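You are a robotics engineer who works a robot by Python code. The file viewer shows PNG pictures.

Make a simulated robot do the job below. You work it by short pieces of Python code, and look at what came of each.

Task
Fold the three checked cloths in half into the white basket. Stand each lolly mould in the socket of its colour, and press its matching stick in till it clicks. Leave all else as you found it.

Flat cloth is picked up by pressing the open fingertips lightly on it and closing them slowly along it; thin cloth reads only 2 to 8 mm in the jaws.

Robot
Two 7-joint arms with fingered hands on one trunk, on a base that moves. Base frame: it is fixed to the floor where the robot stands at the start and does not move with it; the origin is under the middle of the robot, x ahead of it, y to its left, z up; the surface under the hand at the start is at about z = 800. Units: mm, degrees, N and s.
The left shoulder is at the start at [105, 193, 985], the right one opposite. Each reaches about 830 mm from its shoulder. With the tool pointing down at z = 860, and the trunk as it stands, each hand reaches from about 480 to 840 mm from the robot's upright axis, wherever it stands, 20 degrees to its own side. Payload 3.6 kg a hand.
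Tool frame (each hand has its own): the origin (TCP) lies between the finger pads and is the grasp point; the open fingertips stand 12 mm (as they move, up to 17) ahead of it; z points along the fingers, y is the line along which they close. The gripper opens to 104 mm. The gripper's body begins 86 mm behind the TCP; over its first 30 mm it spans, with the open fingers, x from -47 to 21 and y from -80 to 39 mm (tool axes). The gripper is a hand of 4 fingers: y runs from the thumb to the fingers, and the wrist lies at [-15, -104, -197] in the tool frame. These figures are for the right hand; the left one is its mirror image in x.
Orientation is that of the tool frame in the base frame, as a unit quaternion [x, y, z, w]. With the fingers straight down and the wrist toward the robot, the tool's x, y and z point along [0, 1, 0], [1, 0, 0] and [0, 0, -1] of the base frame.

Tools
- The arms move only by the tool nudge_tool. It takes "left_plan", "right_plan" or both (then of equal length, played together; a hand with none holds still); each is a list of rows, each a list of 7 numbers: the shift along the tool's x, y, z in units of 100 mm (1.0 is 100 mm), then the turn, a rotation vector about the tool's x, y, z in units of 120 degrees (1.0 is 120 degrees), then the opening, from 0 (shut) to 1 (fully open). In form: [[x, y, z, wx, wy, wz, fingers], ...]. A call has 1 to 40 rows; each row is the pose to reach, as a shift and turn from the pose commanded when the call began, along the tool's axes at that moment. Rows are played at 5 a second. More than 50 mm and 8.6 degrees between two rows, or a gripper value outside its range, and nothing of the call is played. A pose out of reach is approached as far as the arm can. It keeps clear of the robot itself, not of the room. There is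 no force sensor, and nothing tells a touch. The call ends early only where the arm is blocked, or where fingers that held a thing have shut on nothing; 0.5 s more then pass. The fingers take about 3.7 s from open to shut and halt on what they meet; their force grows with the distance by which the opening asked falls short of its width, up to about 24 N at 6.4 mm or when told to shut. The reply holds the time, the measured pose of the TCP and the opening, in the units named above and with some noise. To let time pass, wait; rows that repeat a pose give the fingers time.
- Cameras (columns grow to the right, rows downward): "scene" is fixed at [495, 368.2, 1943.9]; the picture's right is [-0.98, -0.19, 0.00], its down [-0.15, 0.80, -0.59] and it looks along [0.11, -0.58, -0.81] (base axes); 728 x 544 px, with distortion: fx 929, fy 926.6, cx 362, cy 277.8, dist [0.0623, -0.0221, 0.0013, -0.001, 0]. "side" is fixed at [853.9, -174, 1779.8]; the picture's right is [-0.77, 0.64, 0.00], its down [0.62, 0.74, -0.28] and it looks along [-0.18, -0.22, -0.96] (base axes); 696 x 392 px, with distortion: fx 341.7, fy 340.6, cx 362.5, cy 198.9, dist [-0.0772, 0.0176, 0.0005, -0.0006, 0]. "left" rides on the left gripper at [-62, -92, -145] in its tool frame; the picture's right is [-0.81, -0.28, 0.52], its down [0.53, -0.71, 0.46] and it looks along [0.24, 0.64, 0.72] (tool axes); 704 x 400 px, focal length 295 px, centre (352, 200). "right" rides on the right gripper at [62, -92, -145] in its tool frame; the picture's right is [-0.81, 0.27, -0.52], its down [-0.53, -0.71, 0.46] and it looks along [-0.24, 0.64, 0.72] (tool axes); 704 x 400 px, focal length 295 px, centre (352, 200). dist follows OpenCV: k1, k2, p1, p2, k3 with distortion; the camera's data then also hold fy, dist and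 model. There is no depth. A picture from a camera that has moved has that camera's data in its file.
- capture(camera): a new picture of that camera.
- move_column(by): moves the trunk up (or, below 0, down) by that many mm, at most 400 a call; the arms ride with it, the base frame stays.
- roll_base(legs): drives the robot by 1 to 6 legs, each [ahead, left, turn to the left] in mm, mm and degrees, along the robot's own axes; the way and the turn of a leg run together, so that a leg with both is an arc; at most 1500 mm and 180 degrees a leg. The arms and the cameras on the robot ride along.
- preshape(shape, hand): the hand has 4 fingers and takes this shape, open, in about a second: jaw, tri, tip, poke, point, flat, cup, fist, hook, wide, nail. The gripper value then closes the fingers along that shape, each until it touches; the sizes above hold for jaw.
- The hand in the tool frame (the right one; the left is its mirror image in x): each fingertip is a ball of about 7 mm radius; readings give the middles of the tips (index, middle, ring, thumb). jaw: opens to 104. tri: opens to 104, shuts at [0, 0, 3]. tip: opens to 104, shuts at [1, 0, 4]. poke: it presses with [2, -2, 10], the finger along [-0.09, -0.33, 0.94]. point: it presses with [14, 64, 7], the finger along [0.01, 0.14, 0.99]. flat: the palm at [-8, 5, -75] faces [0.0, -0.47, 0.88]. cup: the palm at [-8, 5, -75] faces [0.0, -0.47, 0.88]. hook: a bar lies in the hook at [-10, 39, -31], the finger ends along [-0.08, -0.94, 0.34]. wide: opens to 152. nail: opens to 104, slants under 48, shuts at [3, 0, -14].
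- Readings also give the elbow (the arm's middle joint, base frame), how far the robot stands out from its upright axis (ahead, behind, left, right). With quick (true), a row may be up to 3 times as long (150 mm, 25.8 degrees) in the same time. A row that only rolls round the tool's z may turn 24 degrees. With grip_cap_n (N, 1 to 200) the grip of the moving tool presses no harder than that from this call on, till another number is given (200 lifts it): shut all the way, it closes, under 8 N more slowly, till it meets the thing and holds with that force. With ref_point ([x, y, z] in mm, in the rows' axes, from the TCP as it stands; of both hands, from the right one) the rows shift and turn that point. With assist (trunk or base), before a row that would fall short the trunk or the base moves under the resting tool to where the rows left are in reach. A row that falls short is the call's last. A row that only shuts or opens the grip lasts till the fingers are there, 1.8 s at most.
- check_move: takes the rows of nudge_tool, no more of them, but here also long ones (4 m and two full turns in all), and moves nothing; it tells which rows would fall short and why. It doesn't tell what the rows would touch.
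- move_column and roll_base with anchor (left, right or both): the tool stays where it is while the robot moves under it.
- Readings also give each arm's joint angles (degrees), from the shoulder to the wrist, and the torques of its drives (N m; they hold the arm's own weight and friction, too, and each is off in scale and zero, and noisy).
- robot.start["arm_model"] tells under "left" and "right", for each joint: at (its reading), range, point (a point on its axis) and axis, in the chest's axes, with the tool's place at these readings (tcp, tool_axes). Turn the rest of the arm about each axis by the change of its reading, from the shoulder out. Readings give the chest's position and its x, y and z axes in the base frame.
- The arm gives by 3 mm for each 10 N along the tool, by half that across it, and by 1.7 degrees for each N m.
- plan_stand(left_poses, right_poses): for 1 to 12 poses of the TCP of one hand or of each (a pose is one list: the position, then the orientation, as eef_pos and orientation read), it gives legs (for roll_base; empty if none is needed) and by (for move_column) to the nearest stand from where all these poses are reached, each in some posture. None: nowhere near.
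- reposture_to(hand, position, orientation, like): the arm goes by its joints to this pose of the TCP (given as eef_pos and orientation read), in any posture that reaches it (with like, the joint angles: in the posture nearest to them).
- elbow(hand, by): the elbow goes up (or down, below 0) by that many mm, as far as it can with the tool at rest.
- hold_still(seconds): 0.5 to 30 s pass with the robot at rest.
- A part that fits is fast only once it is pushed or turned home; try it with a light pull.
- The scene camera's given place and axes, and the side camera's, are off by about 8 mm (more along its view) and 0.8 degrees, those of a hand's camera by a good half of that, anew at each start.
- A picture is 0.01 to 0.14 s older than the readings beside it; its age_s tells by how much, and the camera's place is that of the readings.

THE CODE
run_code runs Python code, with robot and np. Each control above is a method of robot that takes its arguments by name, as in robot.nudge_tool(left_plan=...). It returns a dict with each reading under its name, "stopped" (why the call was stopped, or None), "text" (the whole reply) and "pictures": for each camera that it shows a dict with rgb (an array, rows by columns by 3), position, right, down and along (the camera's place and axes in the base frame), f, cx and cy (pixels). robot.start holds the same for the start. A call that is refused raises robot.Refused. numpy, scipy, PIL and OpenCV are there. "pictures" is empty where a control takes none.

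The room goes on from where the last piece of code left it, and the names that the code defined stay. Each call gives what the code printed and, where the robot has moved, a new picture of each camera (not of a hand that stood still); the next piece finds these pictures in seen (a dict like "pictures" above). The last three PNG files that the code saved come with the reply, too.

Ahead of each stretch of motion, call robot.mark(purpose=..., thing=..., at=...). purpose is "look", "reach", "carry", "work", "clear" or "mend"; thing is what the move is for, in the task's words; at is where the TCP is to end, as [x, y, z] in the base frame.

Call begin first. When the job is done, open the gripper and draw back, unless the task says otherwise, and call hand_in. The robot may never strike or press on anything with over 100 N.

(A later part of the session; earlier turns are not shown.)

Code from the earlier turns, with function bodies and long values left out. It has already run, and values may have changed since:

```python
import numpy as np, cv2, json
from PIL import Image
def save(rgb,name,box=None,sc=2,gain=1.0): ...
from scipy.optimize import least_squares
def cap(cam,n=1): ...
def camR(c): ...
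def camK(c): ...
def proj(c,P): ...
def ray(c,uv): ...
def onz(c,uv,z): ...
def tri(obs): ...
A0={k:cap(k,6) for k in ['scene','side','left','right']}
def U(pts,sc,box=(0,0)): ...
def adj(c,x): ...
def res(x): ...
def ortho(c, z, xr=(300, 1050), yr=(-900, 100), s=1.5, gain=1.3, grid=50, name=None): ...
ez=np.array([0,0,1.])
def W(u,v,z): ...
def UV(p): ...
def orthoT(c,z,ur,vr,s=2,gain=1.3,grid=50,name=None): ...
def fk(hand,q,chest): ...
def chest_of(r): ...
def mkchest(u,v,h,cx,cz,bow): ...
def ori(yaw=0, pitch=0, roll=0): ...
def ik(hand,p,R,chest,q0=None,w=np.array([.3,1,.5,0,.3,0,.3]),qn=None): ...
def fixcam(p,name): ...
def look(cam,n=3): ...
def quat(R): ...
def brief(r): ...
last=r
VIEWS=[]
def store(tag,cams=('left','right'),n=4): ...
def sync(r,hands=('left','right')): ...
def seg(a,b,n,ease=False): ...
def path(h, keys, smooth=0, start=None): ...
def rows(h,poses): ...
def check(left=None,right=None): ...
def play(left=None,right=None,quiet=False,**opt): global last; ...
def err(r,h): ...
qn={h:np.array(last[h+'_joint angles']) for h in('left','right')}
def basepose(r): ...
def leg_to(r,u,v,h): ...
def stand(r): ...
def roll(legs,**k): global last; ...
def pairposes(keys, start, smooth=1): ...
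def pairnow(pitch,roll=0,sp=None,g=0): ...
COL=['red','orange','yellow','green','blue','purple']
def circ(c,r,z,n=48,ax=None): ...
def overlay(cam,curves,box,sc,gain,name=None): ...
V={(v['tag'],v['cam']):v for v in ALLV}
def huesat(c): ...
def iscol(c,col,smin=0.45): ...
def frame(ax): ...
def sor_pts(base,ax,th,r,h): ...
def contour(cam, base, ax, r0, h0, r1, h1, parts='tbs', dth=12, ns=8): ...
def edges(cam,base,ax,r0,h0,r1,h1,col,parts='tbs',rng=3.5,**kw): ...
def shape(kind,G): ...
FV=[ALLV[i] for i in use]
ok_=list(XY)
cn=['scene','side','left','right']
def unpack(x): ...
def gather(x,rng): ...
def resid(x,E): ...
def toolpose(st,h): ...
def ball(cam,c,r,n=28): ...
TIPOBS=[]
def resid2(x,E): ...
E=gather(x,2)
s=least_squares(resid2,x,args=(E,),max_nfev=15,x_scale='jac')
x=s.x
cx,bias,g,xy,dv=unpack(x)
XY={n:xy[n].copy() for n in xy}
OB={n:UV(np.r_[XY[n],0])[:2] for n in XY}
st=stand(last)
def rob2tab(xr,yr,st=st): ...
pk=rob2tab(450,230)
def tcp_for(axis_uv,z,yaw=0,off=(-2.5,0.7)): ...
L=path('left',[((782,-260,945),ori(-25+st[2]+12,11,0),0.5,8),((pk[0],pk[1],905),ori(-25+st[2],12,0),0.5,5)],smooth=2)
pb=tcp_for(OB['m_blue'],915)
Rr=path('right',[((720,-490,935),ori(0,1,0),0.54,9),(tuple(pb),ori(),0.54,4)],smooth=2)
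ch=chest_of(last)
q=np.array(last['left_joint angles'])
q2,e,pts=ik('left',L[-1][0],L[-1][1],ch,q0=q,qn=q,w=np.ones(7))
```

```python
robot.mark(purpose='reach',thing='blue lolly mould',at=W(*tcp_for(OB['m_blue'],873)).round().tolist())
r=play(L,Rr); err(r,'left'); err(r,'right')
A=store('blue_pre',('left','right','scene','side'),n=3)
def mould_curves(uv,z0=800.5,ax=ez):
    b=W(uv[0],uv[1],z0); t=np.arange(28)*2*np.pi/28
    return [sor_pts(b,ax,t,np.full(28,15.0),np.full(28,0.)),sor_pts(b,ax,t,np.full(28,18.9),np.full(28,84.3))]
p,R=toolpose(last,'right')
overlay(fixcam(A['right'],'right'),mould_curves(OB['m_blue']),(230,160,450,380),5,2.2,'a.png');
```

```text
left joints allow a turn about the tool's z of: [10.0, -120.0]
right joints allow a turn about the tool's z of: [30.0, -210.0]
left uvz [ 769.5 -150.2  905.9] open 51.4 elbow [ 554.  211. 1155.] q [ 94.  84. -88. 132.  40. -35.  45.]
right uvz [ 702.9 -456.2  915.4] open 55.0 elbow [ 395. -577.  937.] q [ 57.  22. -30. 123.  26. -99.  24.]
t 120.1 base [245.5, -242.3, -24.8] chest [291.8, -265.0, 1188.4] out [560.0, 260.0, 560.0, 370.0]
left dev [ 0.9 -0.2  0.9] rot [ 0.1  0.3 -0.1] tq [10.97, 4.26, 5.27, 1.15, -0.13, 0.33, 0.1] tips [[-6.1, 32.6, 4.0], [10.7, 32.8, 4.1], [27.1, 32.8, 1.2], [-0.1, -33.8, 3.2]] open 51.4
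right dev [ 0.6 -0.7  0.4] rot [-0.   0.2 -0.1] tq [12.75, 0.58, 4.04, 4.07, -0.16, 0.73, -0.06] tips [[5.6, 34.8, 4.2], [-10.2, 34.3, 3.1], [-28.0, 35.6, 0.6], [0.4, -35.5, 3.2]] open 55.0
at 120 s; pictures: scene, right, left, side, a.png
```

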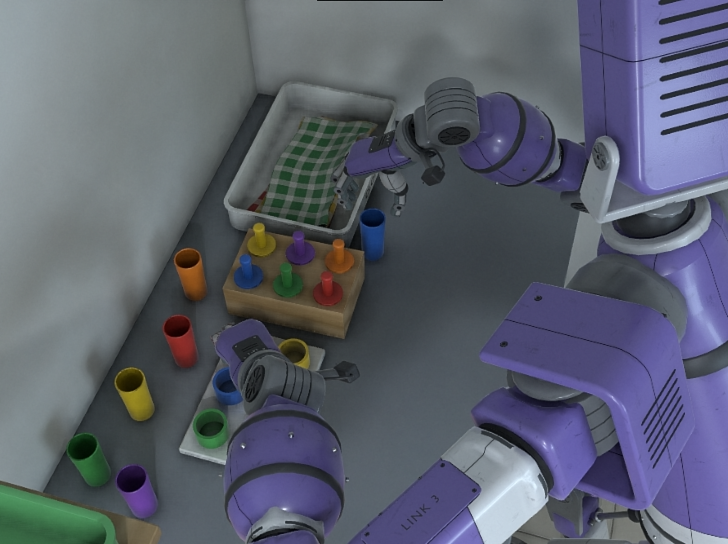

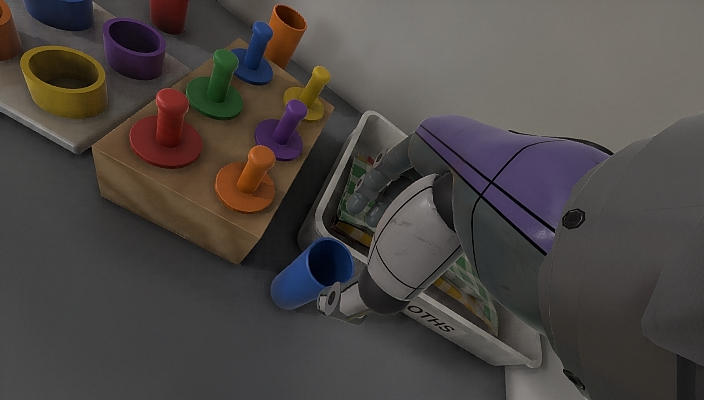

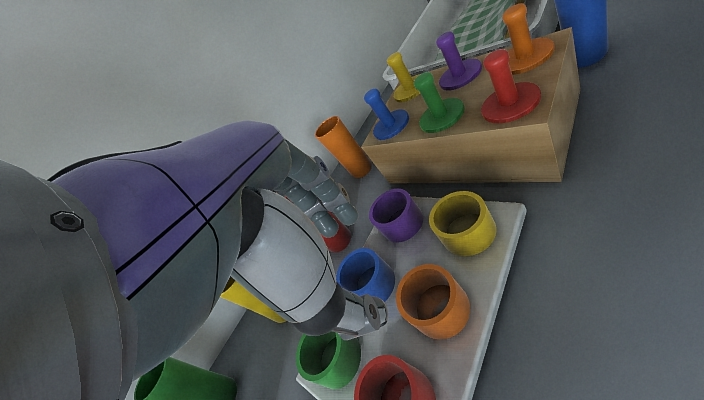

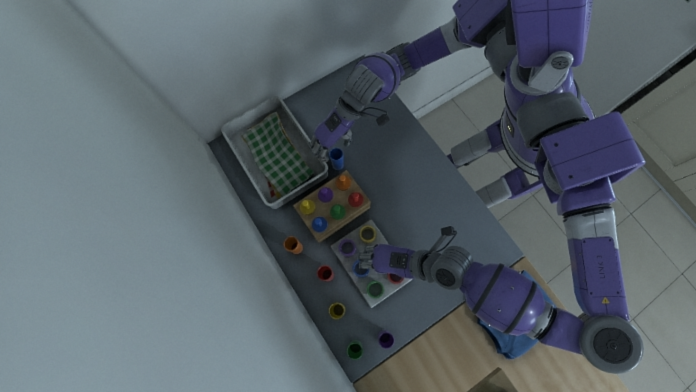

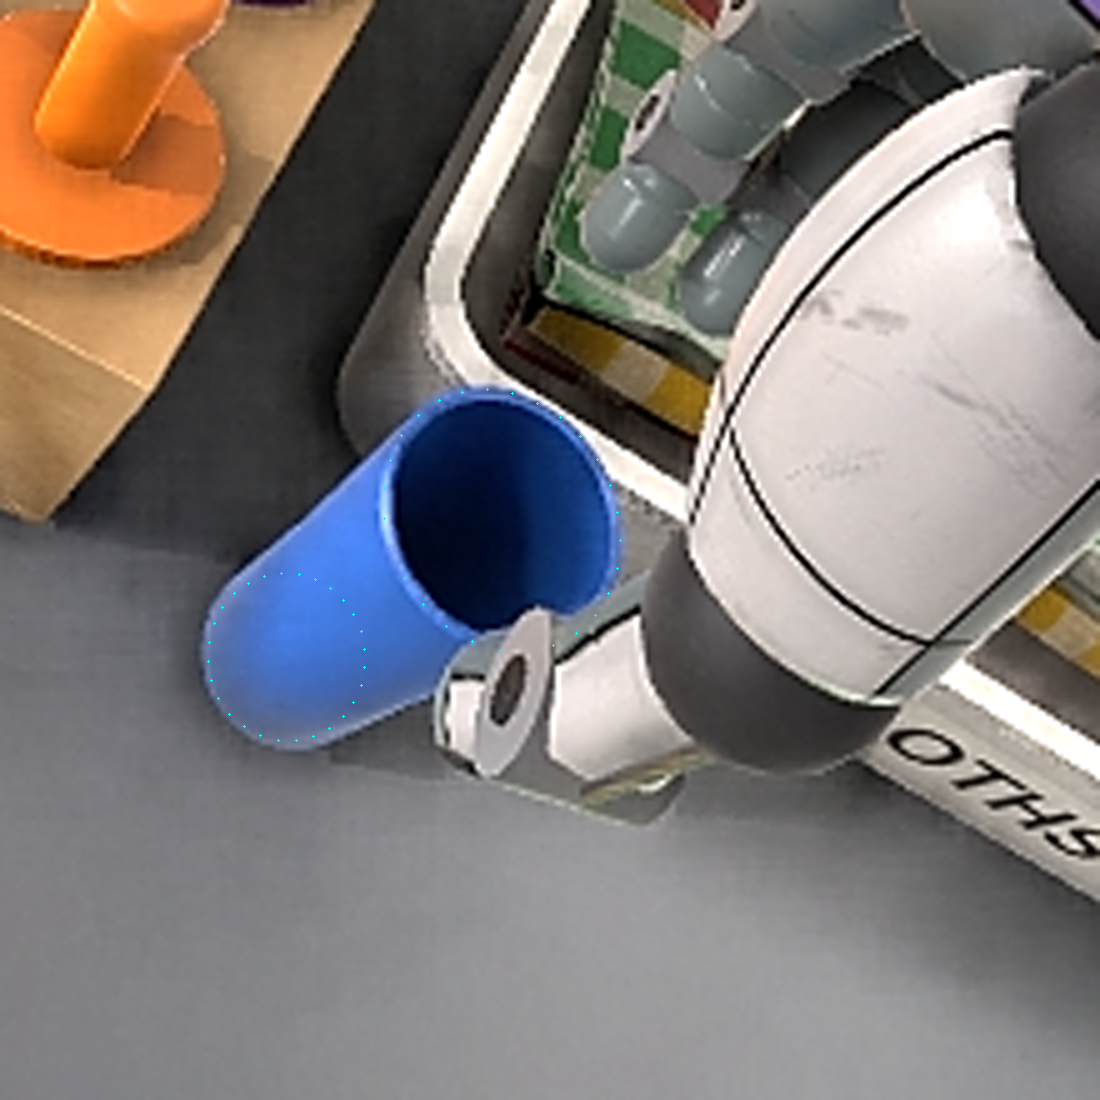

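```python
FV+= [A['left'],A['right']]; x=np.r_[x,np.zeros(12)]
for rng in(3.5,2):
    E=gather(x,rng); s=least_squares(resid2,x,args=(E,),max_nfev=12,x_scale='jac'); x=s.x
cx,bias,g,xy,dv=unpack(x)
print(s.cost,s.fun[-16:]); print({c:cx[c].round(2).tolist() for c in cn}); print({k:round(float(v),2) for k,v in g.items()}); print(dv[-2:].round(2).tolist())
for n in ok_: print(n,UV(np.r_[xy[n],0])[:2],UV(np.r_[xy[n]-XY[n],0])[:2])
CX={c:cx[c].copy() for c in cn}; G=dict(g); XY={n:xy[n].copy() for n in xy}; BIAS=dict(bias)
OB={n:UV(np.r_[XY[n],0])[:2] for n in XY}
cur=[]
for c in COL:
    cur+=[circ(XY['s_'+c],22.2,G['s_h1'],36),circ(XY['s_'+c],18.,G['s_h1'],36),circ(XY['k_'+c],21,G['d_h1'],24)]
overlay(fixcam(A['left'],'left'),cur,(320,170,540,400),5,1.5,'a.png');
```

```text
428.2529515894486 [ 0.1  0.2 -1.4  0.7 -0.4 -1.4  0.3 -0.7  1.1  0.4 -1.   1.6 -0.9 -0.6 -0.1 -0.3]
{'scene': [5.76, -5.36, 1.29, -0.76, 0.56, -0.26], 'side': [2.03, 0.92, 9.55, -0.09, 0.01, 0.04], 'left': [-0.68, -0.39, 0.23, -0.15, -0.26, -0.55], 'right': [-0.41, 7.47, -7.01, -0.51, -0.17, 0.44]}
{'m_r0': 15.22, 'm_r1': 18.95, 'm_h0': 800.62, 'm_h1': 885.02, 's_r': 22.16, 's_h0': 813.43, 's_h1': 841.63, 'd_r': 21.08, 'd_h0': 865.56, 'd_h1': 868.82, 'h_r': 6.58, 'k_r': 7.48, 'k_h': 909.04}
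[[0.4, 0.47, -0.36, 0.03, -0.05, 0.07], [-0.04, 0.08, 0.25, -0.01, -0.01, -0.04]]
k_blue [ 849.9 -316.4] [ 0.  -0.2]
k_green [ 789.6 -317.9] [-0.1 -0.2]
k_orange [ 731.3 -379.3] [-0.1  0. ]
k_purple [ 791.2 -378.1] [-0.  -0.1]
k_red [ 729.9 -319.5] [-0.  -0.1]
k_yellow [ 851.3 -376.4] [ 0.  -0.2]
m_blue [ 702.9 -457.7] [-0.1  0.3]
m_green [948.5   1.6] [ 0.2 -0.2]
m_orange [ 939.6 -310.8] [ 0.1 -0.3]
m_purple [871.3  24.4] [ 0.2 -0.2]
m_red [ 907.6 -197.7] [ 0.1 -0.2]
m_yellow [ 933.4 -102.4] [ 0.2 -0.2]
s_blue [ 822.2 -158.7] [ 0.1 -0.2]
s_green [822.  -90.9] [ 0.4 -0.1]
s_orange [ 753.7 -158.6] [-0.  -0.2]
s_purple [ 821.3 -226.9] [0.2 0. ]
s_red [754.2 -90.4] [ 0.1 -0.2]
s_yellow [ 753.4 -226.6] [-0.1 -0.1]
at 120 s; pictures: a.png
```

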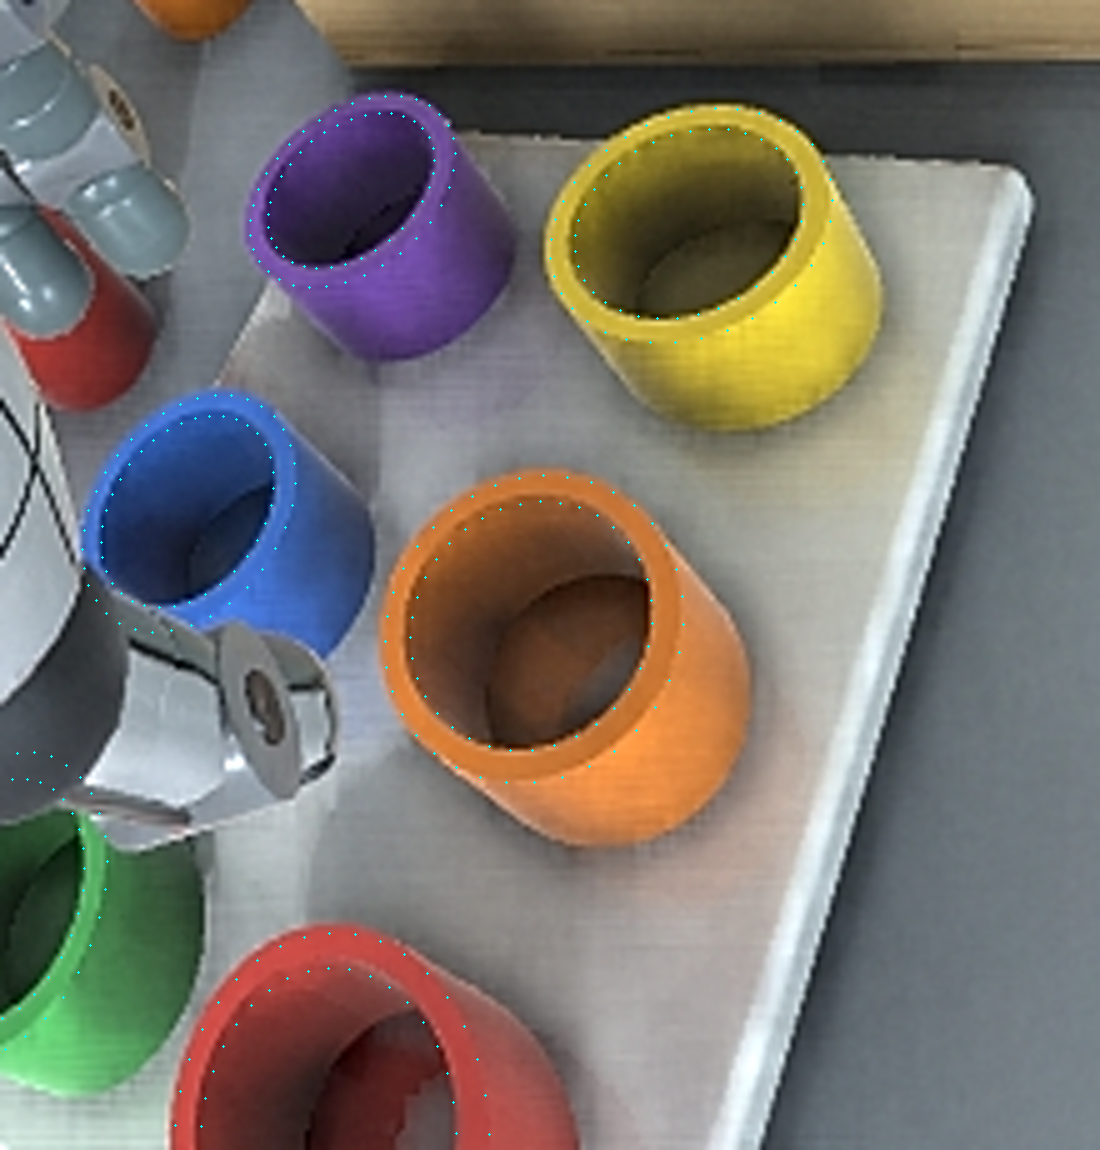

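```python
sync(last)
pb=tcp_for(OB['m_blue'],873)
Rr=path('right',[((pb[0],pb[1],892),ori(),0.52,2),(tuple(pb),ori(),0.50,3),(None,None,0.22,1),(None,None,0.22,1)])
r=play(right=Rr,grip_cap_n=8); err(r,'right')
def fit_mould(views,col,base0,ax0,iters=(6,3,2),prior=None):
    # views: list of corrected cams; returns base (bottom centre) and axis
    p=np.r_[base0,ax0[:2]/ax0[2]]; p0=p.copy(); H=G['m_h1']-800.5
    for rng in iters:
        ax=np.r_[p[3:5],1]; E=[]
        for cam in views:
            e=edges(cam,p[:3],ax,G['m_r0'],0,G['m_r1'],H,col,'tbs',rng=rng,dth=12,ns=12)
            if e is not None: E.append((cam,e))
        def f(p):
            r=[]
            for cam,e in E:
                P=sor_pts(p[:3],np.r_[p[3:5],1],e[:,0],G['m_r0']+(G['m_r1']-G['m_r0'])*e[:,1],H*e[:,1])
                r.append((np.sum((proj(cam,P)-e[:,2:4])*e[:,4:6],1)+BIAS[cam['cam']])/0.4)
            r=np.concatenate(r) if r else np.zeros(0); r=np.sign(r)*np.sqrt(np.log1p(r*r))*0.7
            ax=np.r_[p[3:5],1]; ax/=np.linalg.norm(ax); a0=ax0/np.linalg.norm(ax0)
            return np.r_[r,((p[:3]+72*ax)-(p0[:3]+72*a0))/(prior or 2.0),(p[3:]-p0[3:])/0.15]
        s=least_squares(f,p); p=s.x
    ax=np.r_[p[3:5],1]; ax/=np.linalg.norm(ax)
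    sd=np.sqrt(np.diag(np.linalg.inv(s.jac.T@s.jac)))
    print(col,'bottom',UV(p[:3]),'top',UV(p[:3]+H*ax),'tilt',np.degrees(UV(ax)[:2]),'sd',sd[:3],[(c['cam'],len(e)) for c,e in E])
    return p[:3],ax
def views(tag,cams=('right','left','scene','side'),n=2):
    A=store(tag,cams,n); return [fixcam(A[c],c) for c in cams]
def tiles(vs,curves,centre,name='a.png',half=60,size=600):
    T=[]
    for cam in vs:
        d=(centre-cam['position'])@camR(cam)[2]
        if d<20: continue
        u=proj(cam,centre)[0]; hp=int(np.clip(half*cam['f']/d,20,150)); Hh,Ww=cam['rgb'].shape[:2]
        if not(-hp<u[0]<Ww+hp and -hp<u[1]<Hh+hp): continue
        b0=int(np.clip(u[0]-hp,0,Ww-2*hp)); b1=int(np.clip(u[1]-hp,0,Hh-2*hp))
        im=overlay(cam,curves,(b0,b1,b0+2*hp,b1+2*hp),size/(2*hp),{'right':2.2,'left':1.6,'scene':1.4,'side':1.7}[cam['cam']])
        T.append(cv2.resize(im,(size,size)))
    while len(T)%2: T.append(np.zeros((size,size,3),np.uint8))
    Image.fromarray(np.vstack([np.hstack(T[i:i+2]) for i in range(0,len(T),2)])).save(name)
def mcurves(b,ax):
    t=np.arange(24)*2*np.pi/24; return [sor_pts(b,ax,t,np.full(24,G['m_r0']),np.full(24,0.)),sor_pts(b,ax,t,np.full(24,G['m_r1']),np.full(24,84.5))]
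vs=views('blue_grip'); b,ax=fit_mould(vs,'blue',W(*OB['m_blue'],800.5),ez); tiles(vs,mcurves(b,ax),b+50*ax)
```

```text
right joints allow a turn about the tool's z of: [80.0, -210.0]
left uvz [ 769.8 -150.   906.3] open 51.4 elbow [ 554.  211. 1155.] q [ 94.  84. -88. 132.  40. -35.  45.]
right uvz [ 701.8 -454.5  873.3] open 32.9 elbow [ 371. -573.  924.] q [ 52.  23. -31. 120.  23. -92.  23.]
t 123.0 base [245.5, -242.2, -24.8] chest [291.7, -264.6, 1188.4] out [550.0, 260.0, 570.0, 370.0]
right dev [-0.4  0.7  0.3] rot [-0.   0.2 -0.1] tq [12.11, 1.05, 3.85, 4.9, -0.2, 0.58, 0.0] tips [[5.9, 23.3, 3.3], [-10.8, 23.1, 4.0], [-27.9, 19.6, 0.1], [0.2, -24.5, 3.8]] open 32.9
blue bottom [ 701.1 -456.7  801.1] top [ 703.6 -456.8  885.6] tilt [ 1.7 -0.1] sd [0.3 0.3 0.3] [('right', 16), ('left', 20), ('scene', 51), ('side', 32)]
at 123 s; pictures: scene, right, side, a.png
```

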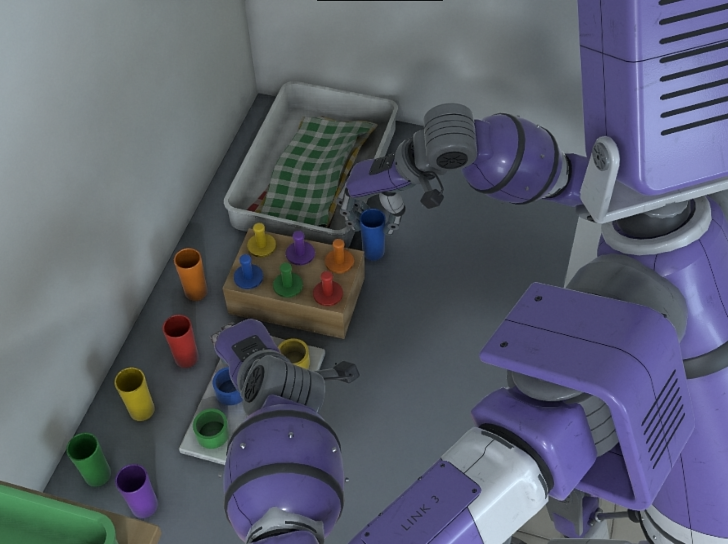

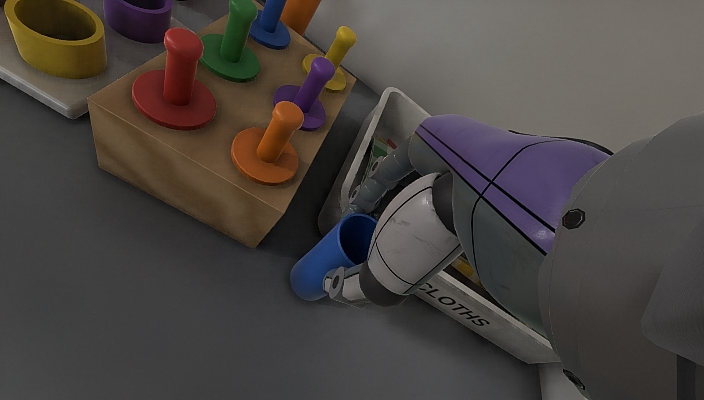

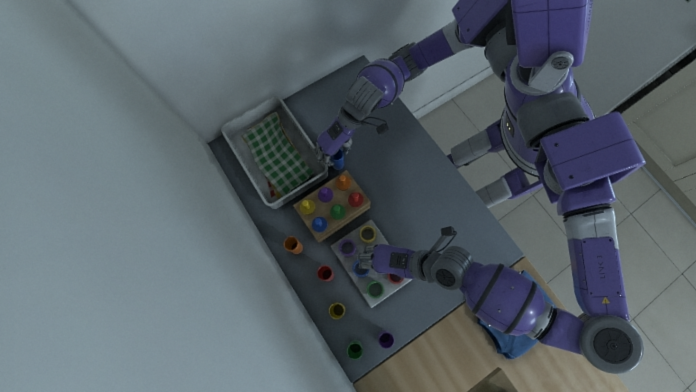

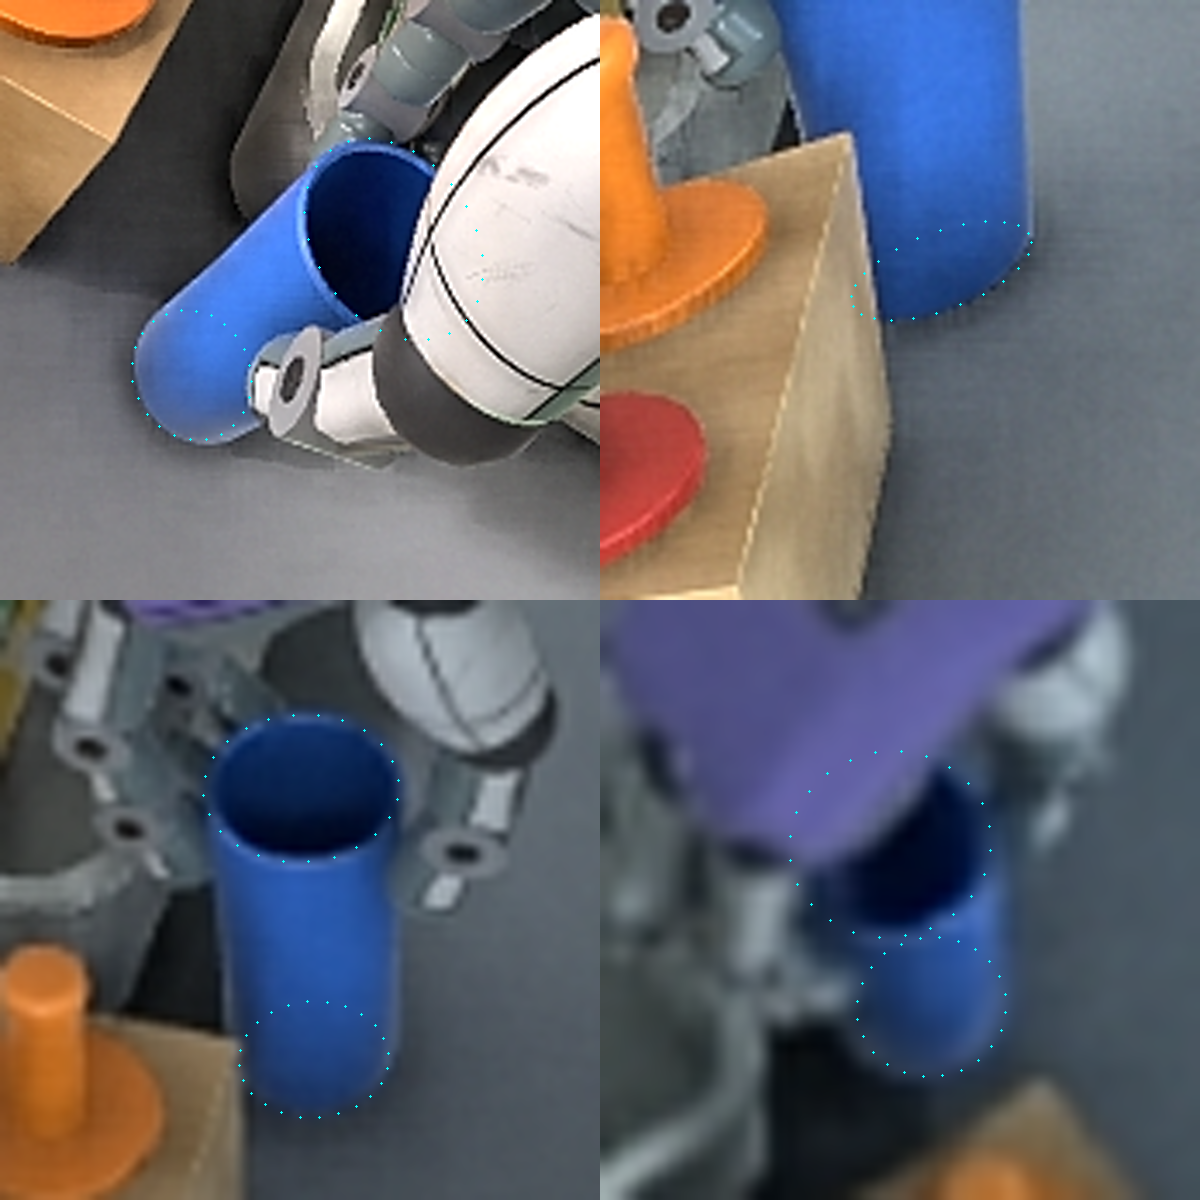

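```python
cl=fixcam(A0['left'],'left'); cr=fixcam(A0['right'],'right'); cd=fixcam(V['red_hi','side'],'side')
print('legs L',UV(onz(cl,[(745/4+300,1465/4),(858/4+300,1428/4),(835/4+300,1440/4)],0)))
print('legs R',UV(onz(cr,[(190/3,825/3),(226/3,797/3),(100/3,770/3)],0)))
save(V['red_hi','side']['rgb'],'a.png',box=(470,60,696,280),sc=6,gain=1.8)
for nm,uv in(('a',(515,185)),('b',(555,165)),('c',(575,148)),('d',(590,135))):
    d=ray(cd,uv)[0]; t=(-100-cd['position'][1])/d[1]; print(nm,cd['position']+t*d)
for nm,uv in(('a',(520,232)),('b',(575,205)),('c',(610,178))):
    d=ray(cd,uv)[0]; t=(100-cd['position'][1])/d[1]; print(nm,cd['position']+t*d)
```

```text
legs L [[432.7 108.7   0. ]
 [433.9  15.8   0. ]
 [430.9  35.8   0. ]]
legs R [[432.4  13.2   0. ]
 [467.6  12.3   0. ]
 [433.5 106.2   0. ]]
a [-117.9 -100.   117.4]
b [ 193.4 -100.   881.6]
c [ 139.2 -100.   923.6]
d [  95.8 -100.   949.7]
a [  4.9 100.   34. ]
b [-27.9 100.  491. ]
c [-152.8  100.   589.9]
at 123 s; pictures: a.png
```

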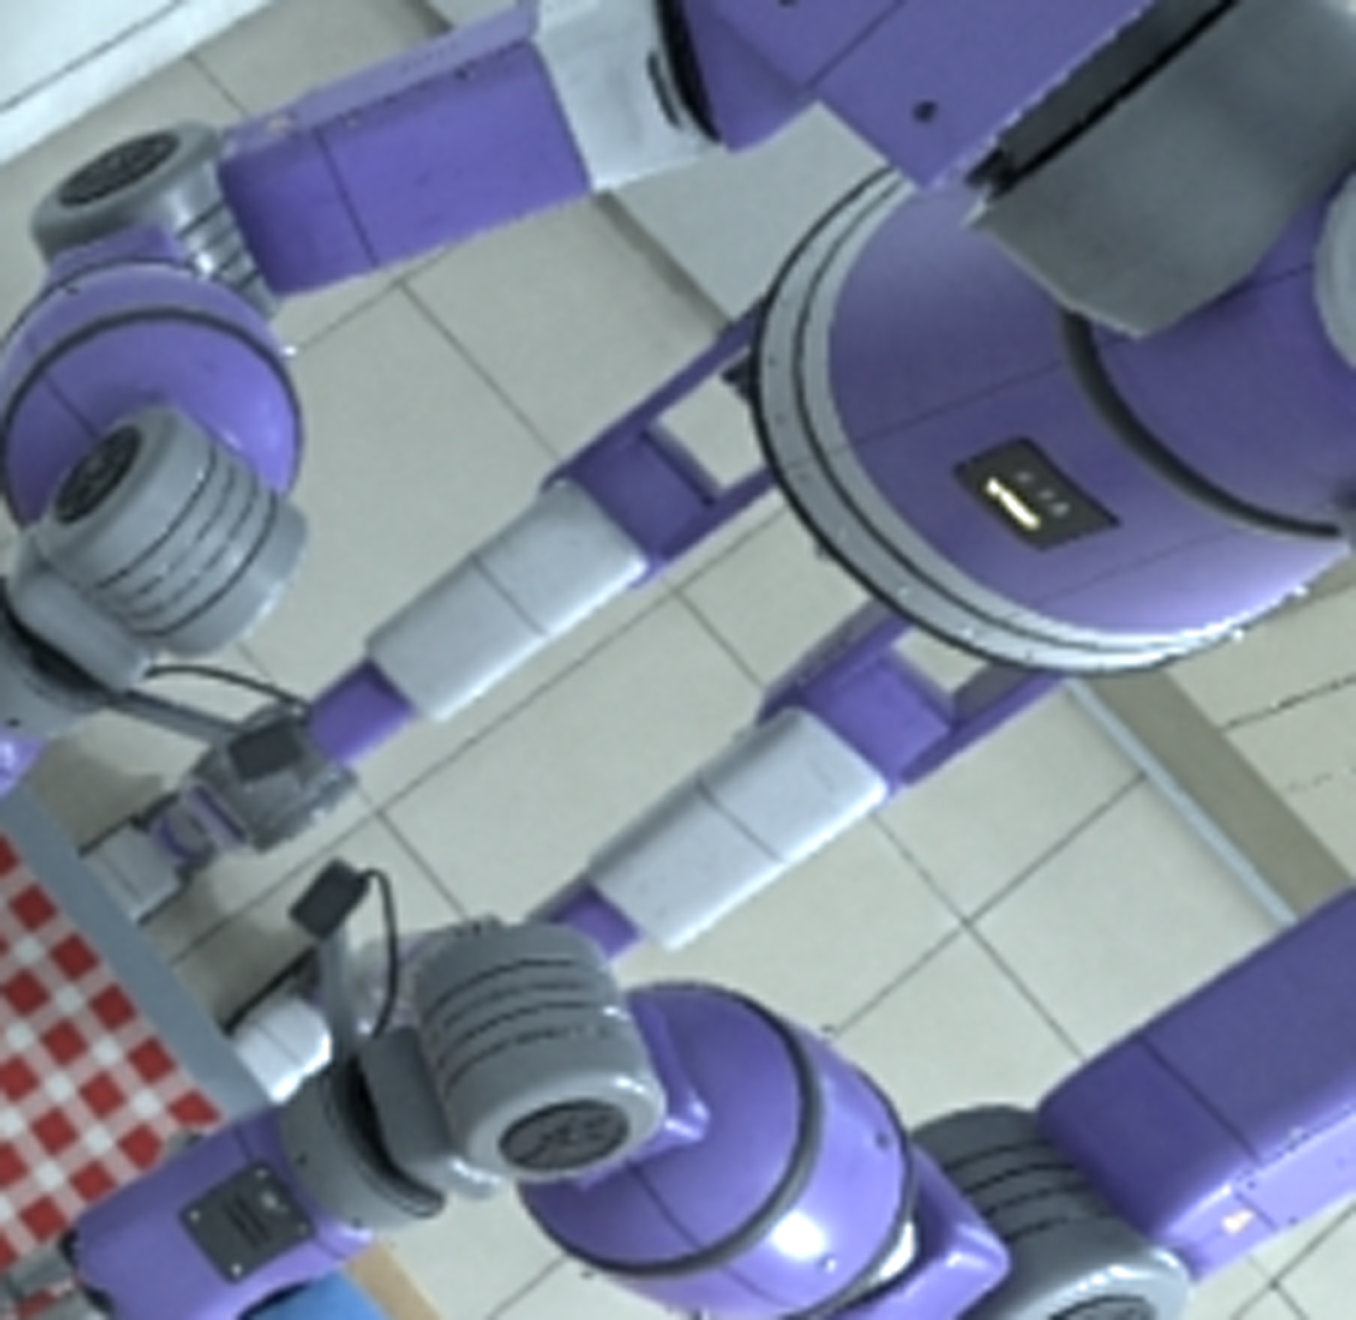

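```python
orthoT(fixcam(V['blue_grip','scene'],'scene'),30,(100,520),(-450,50),s=2,gain=1.8,name='a.png')
qn=np.array(last['right_joint angles'])
for stn in((255,-80,0),(270,-130,8),(260,-110,4)):
    ch=mkchest(*stn,50,1188.4,27.1); print(stn,'left hand',np.round(rob2tab(450,230,stn)))
    for nm,p,yw in(('green',(948,4,873),15),('green hi',(940,4,930),15),('orange',(939,-308,873),0),('orange hi',(930,-300,985),0),('red sock',(754,-88,975),15),('stick',(730,-377,880),0),('stick hi',(730,-317,990),0),('ins',(754,-88,990),20)):
        q,e,pts=ik('right',W(*p),ori(yw),ch,q0=qn,qn=qn,w=np.ones(7)); print('  ',nm,q.round(),round(e),UV(pts[3]).round())
```

```text
Traceback (most recent call last):
  File "code57", line 2, in <module>
    orthoT(fixcam(V['blue_grip','scene'],'scene'),30,(100,520),(-450,50),s=2,gain=1.8,name='a.png')
                  ~^^^^^^^^^^^^^^^^^^^^^
KeyError: ('blue_grip', 'scene')
at 123 s; pictures: none, as the robot has not moved
```

```python
V.update({(v['tag'],v['cam']):v for v in VIEWS})
orthoT(fixcam(V['blue_grip','scene'],'scene'),30,(100,520),(-450,50),s=2,gain=1.8,name='a.png')
qn=np.array(last['right_joint angles'])
for stn in((255,-80,0),(270,-130,8),(260,-110,4)):
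    ch=mkchest(*stn,50,1188.4,27.1); print(stn,'left hand',np.round(rob2tab(450,230,stn)))
    for nm,p,yw in(('green',(948,4,873),15),('green hi',(940,4,930),15),('orange',(939,-308,873),0),('orange hi',(930,-300,985),0),('red sock',(754,-88,975),15),('stick',(730,-377,880),0),('stick hi',(730,-317,990),0),('ins',(754,-88,990),20)):
        q,e,pts=ik('right',W(*p),ori(yw),ch,q0=qn,qn=qn,w=np.ones(7)); print('  ',nm,q.round(),round(e),UV(pts[3]).round())
```

```text
(255, -80, 0) left hand [705. 150.]
   green [ 90. -13. -37.  36.  15. -61.  20.] 0 [ 601. -183. 1065.]
   green hi [ 92. -12. -37.  47.  16. -72.  21.] 0 [ 606. -193. 1070.]
   orange [ 75.  22. -24.  70.  25. -73.  14.] 0 [ 559. -376. 1001.]
   orange hi [ 84.  22. -23.  78.  27. -89.  16.] 0 [ 582. -380. 1040.]
   red sock [  69.    8.  -36.  117.   19. -111.   31.] 0 [ 549. -300.  965.]
   stick [ 34.  39.   1. 122.  34. -87.  19.] 0 [ 381. -468.  942.]
   stick hi [  57.   35.   -7.  130.   36. -111.   29.] 0 [ 475. -450.  970.]
   ins [  72.    9.  -34.  117.   24. -111.   28.] 0 [ 558. -305.  974.]
(270, -130, 8) left hand [684. 160.]
   green [ 85.  -7. -37.  50.  12. -69.  28.] 0 [ 627. -217. 1037.]
   green hi [ 88.  -6. -36.  57.  13. -78.  28.] 0 [ 634. -222. 1048.]
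   orange [ 66.  28. -20.  85.  23. -79.  23.] 0 [ 578. -420.  978.]
   orange hi [ 76.  28. -19.  91.  26. -96.  23.] 0 [ 611. -417. 1017.]
   red sock [  70.   12.  -39.  121.   18. -115.   41.] 0 [ 595. -325.  968.]
   stick [ 23.  34.  11. 133.  28. -93.  21.] 0 [ 400. -485.  921.]
   stick hi [  51.   42.   -6.  140.   38. -115.   41.] 0 [ 515. -497.  977.]
   ins [  71.   12.  -36.  122.   22. -115.   37.] 0 [ 601. -325.  975.]
(260, -110, 4) left hand [693. 151.]
   green [ 89. -11. -38.  41.  13. -64.  24.] 0 [ 612. -200. 1055.]
   green hi [ 90. -10. -37.  51.  14. -74.  25.] 0 [ 618. -208. 1063.]
   orange [ 71.  24. -23.  77.  24. -76.  19.] 0 [ 568. -401.  989.]
   orange hi [ 80.  25. -21.  84.  26. -92.  20.] 0 [ 596. -401. 1029.]
   red sock [  69.    8.  -36.  118.   16. -113.   34.] 0 [ 567. -307.  962.]
   stick [ 29.  37.   5. 128.  30. -90.  21.] 0 [ 392. -483.  932.]
   stick hi [  54.   35.   -6.  134.   35. -115.   33.] 0 [ 496. -465.  965.]
   ins [  71.    8.  -35.  118.   21. -113.   31.] 0 [ 575. -311.  971.]
at 123 s; pictures: a.png
```

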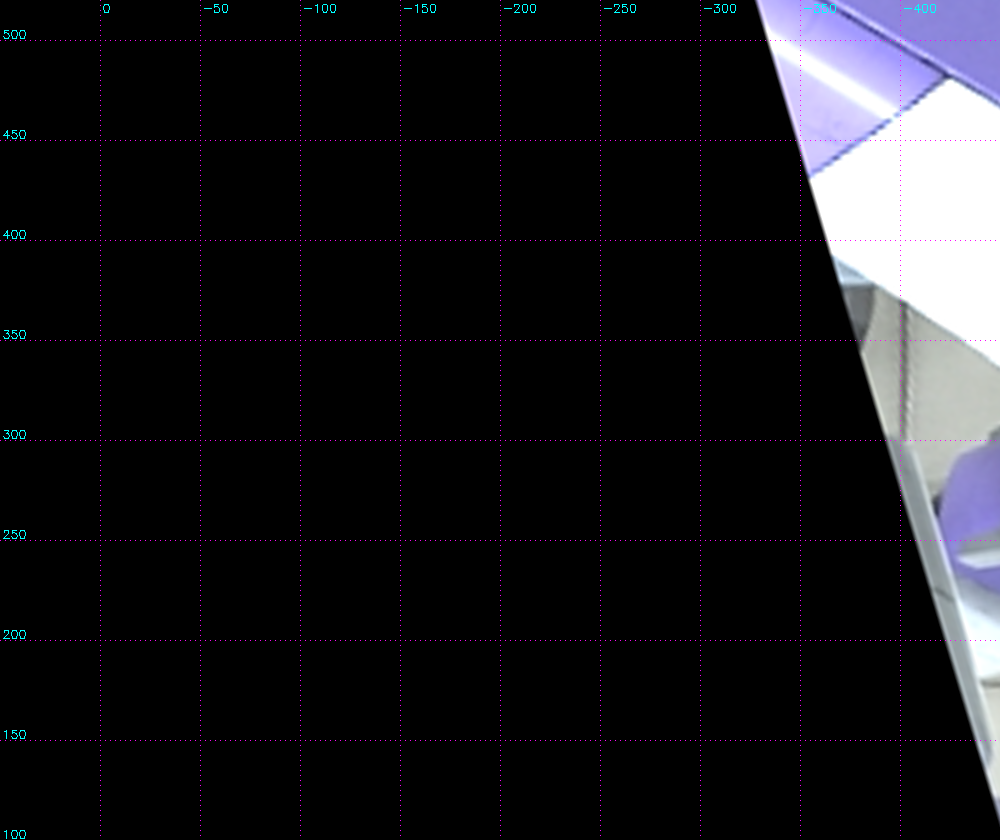

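```python
robot.mark(purpose='carry',thing='blue lolly mould',at=W(*tcp_for(OB['s_blue'],886)).round().tolist())
Rr=path('right',[((702,-455,890),None,None,2),((704,-456,960),None,None,3),((735,-462,1000),None,None,3)],smooth=1)
print(check(right=Rr)[:50])
r=play(right=Rr); err(r,'right')
if not r['stopped']:
    r=roll([leg_to(last,260,-130,6)])
    vs=views('blue_carry'); p,R=toolpose(last,'right')
    b,ax=fit_mould(vs,'blue',p+R@np.array([-2.3,-0.7,72]),-R[:,2]); tiles(vs,mcurves(b,ax),b+50*ax)
    print('in tool',R.T@(b-p),np.degrees(R.T@ax))
```

```text
every row is in reach
right fingertips at the last
right joints allow a turn about the tool's z of: [150.0, -200.0]
left uvz [ 769.8 -150.   906.1] open 51.4 elbow [ 554.  211. 1155.] q [ 94.  84. -88. 131.  40. -35.  45.]
right uvz [ 734.4 -460.9 1000.5] open 31.0 elbow [ 457. -599. 1002.] q [  76.   22.  -33.  116.   37. -105.   29.]
t 125.1 base [245.5, -242.2, -24.8] chest [291.5, -264.6, 1189.0] out [580.0, 260.0, 560.0, 370.0]
right dev [-0.6  1.1  0.5] rot [-0.   0.2 -0.1] tq [15.29, 0.99, 4.84, 3.22, -0.25, 0.56, -0.04] tips [[6.0, 21.9, 4.5], [-10.8, 23.1, 4.0], [-28.1, 17.5, -0.3], [1.3, -23.6, 2.9]] open 31.0
STOPPED stopped in leg 1: the robot was blocked (the scanner: something stands in the base's way); the commanded pose is now the measured one
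stopped in leg 1: the robot was blocked (the scanner: something stands in the base's way); the commanded pose is now the measured one
left uvz [761.5 -79.4 906.3] open 51.4 elbow [ 510.  258. 1155.] q [ 94.  84. -88. 131.  40. -35.  45.]
right uvz [ 757.9 -392.7 1000.4] open 31.7 elbow [ 495. -558. 1002.] q [  75.   22.  -33.  116.   37. -105.   29.]
t 128.7 base [249.8, -222.5, -19.2] chest [296.5, -239.9, 1189.0] out [580.0, 260.0, 560.0, 370.0]
stand [ 270.1 -197.3  -13.6]
blue bottom [ 758.9 -396.5  928.3] top [ 759.3 -395.4 1012.8] tilt [0.3 0.7] sd [0.3 0.3 0.4] [('right', 18), ('scene', 51), ('side', 34)]
in tool [-3.8  0.8 72.1] [  0.7   0.2 -57.3]
at 129 s; pictures: scene, right, left, side, a.png
```

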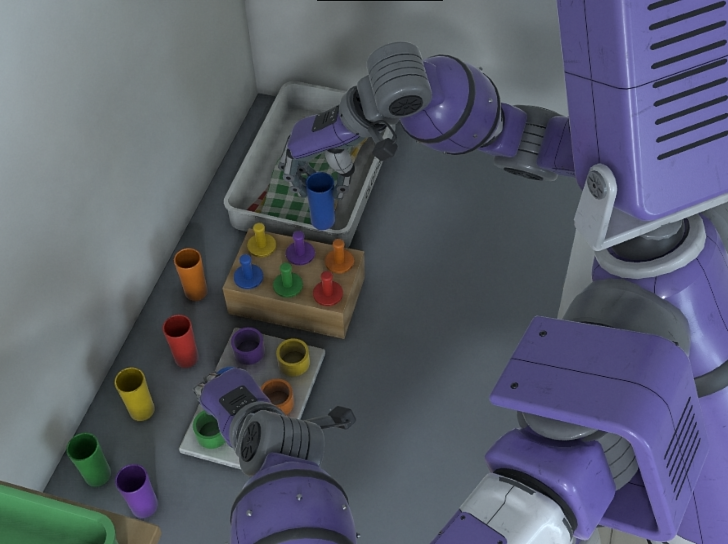

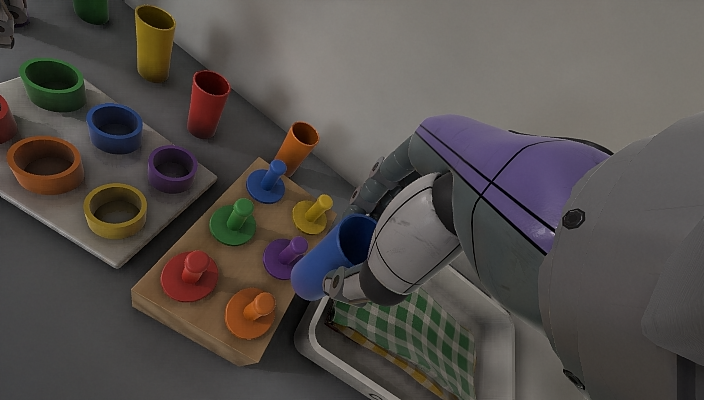

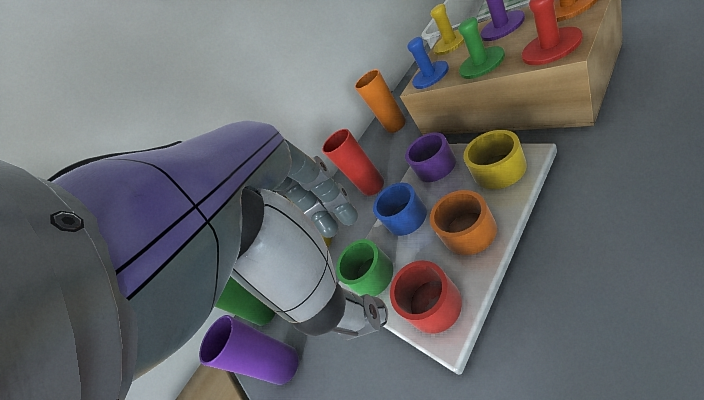

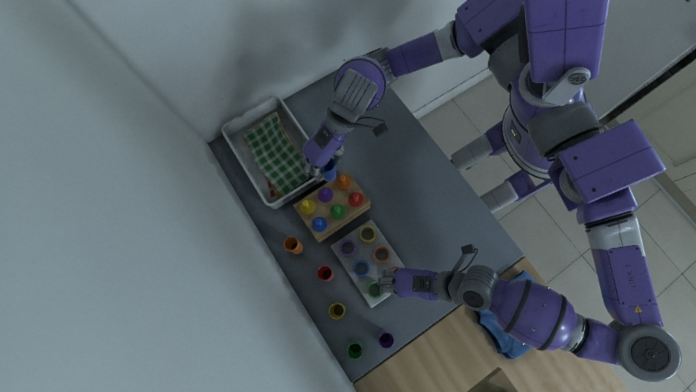

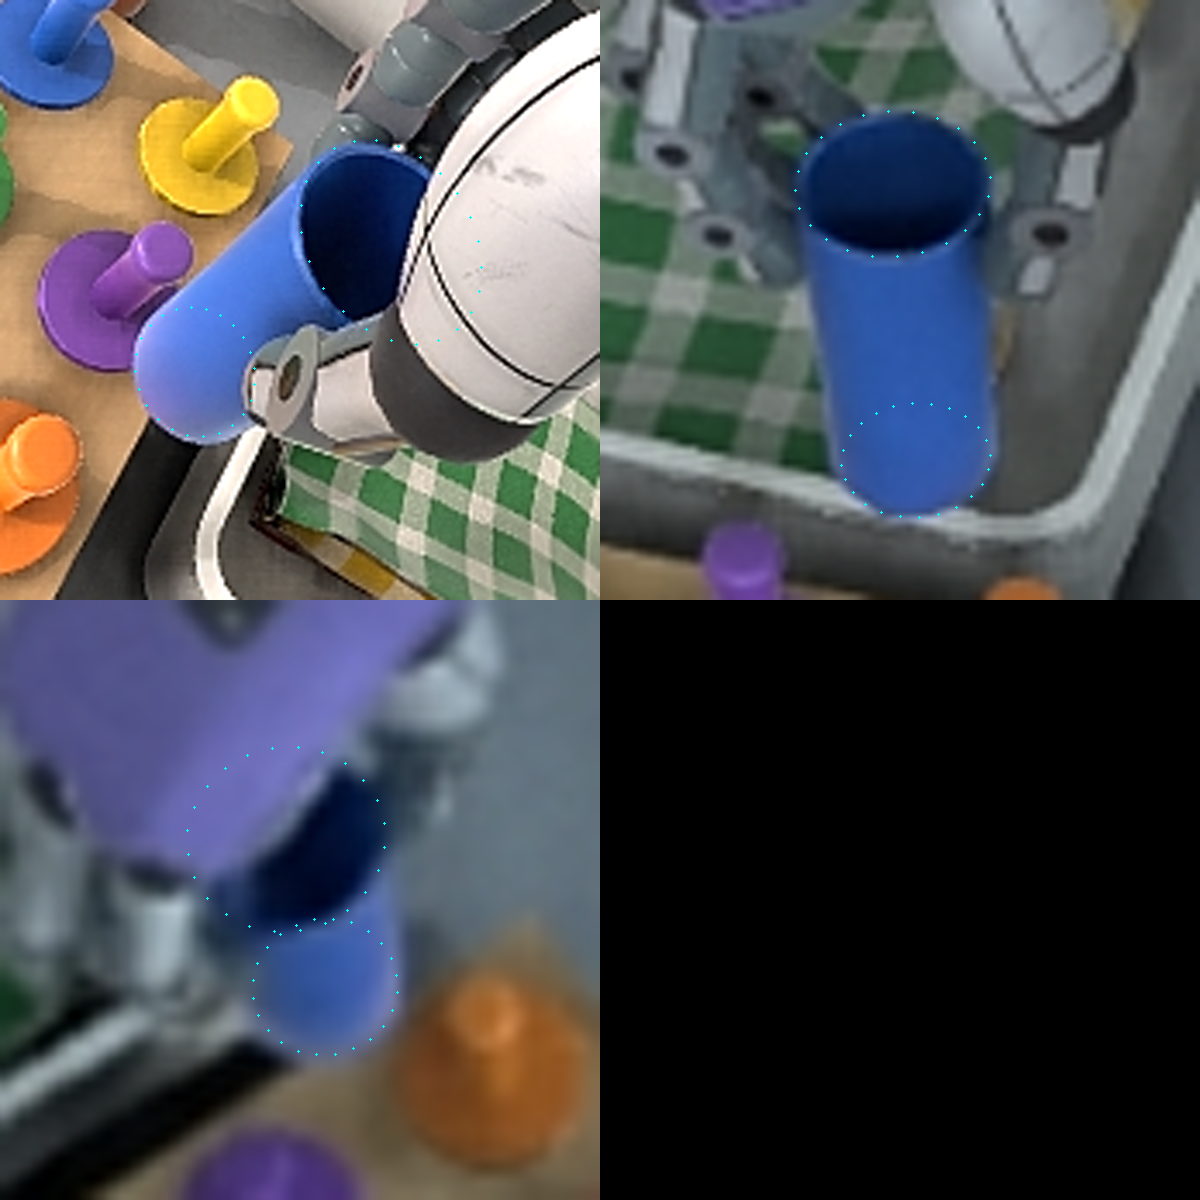

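```python
qn=np.array(last['right_joint angles'])
ch=mkchest(262,-208,22,50,1188.4,27.1)
for nm,p,yw in(('green',(948,4,873),30),('purple',(871,24,873),30),('orange',(939,-308,873),10),('yel sock',(754,-225,975),15),('red sock',(754,-88,975),20)):
    q,e,pts=ik('right',W(*p),ori(yw),ch,q0=qn,qn=qn,w=np.ones(7)); print('  ',nm,q.round(),round(e),UV(pts[3]).round())
r=roll([leg_to(last,260,-208,22)])
```

```text
green [ 87.   5. -40.  51.  25. -65.  20.] 0 [ 662. -265. 1042.]
   purple [ 79.   7. -43.  73.  19. -77.  32.] 0 [ 642. -282. 1001.]
   orange [ 57.  41. -17.  93.  31. -77.  26.] 0 [ 607. -492.  987.]
   yel sock [  57.   36.  -18.  137.   31. -115.   45.] 0 [ 605. -468.  971.]
   red sock [  72.   19.  -38.  121.   20. -115.   48.] 0 [ 639. -353.  980.]
left uvz [592.8 172.4 906.1] open 51.4 elbow [ 193.  302. 1155.] q [ 94.  84. -88. 131.  40. -35.  45.]
right uvz [ 771.2  -85.1 1000.2] open 31.7 elbow [ 652. -372. 1002.] q [  75.   22.  -33.  116.   37. -105.   29.]
t 130.9 base [233.0, -231.3, 16.1] chest [287.1, -219.1, 1189.0] out [580.0, 260.0, 560.0, 370.0]
stand [ 254.3 -207.7   21.7]
at 131 s; pictures: scene, right, left, side
```

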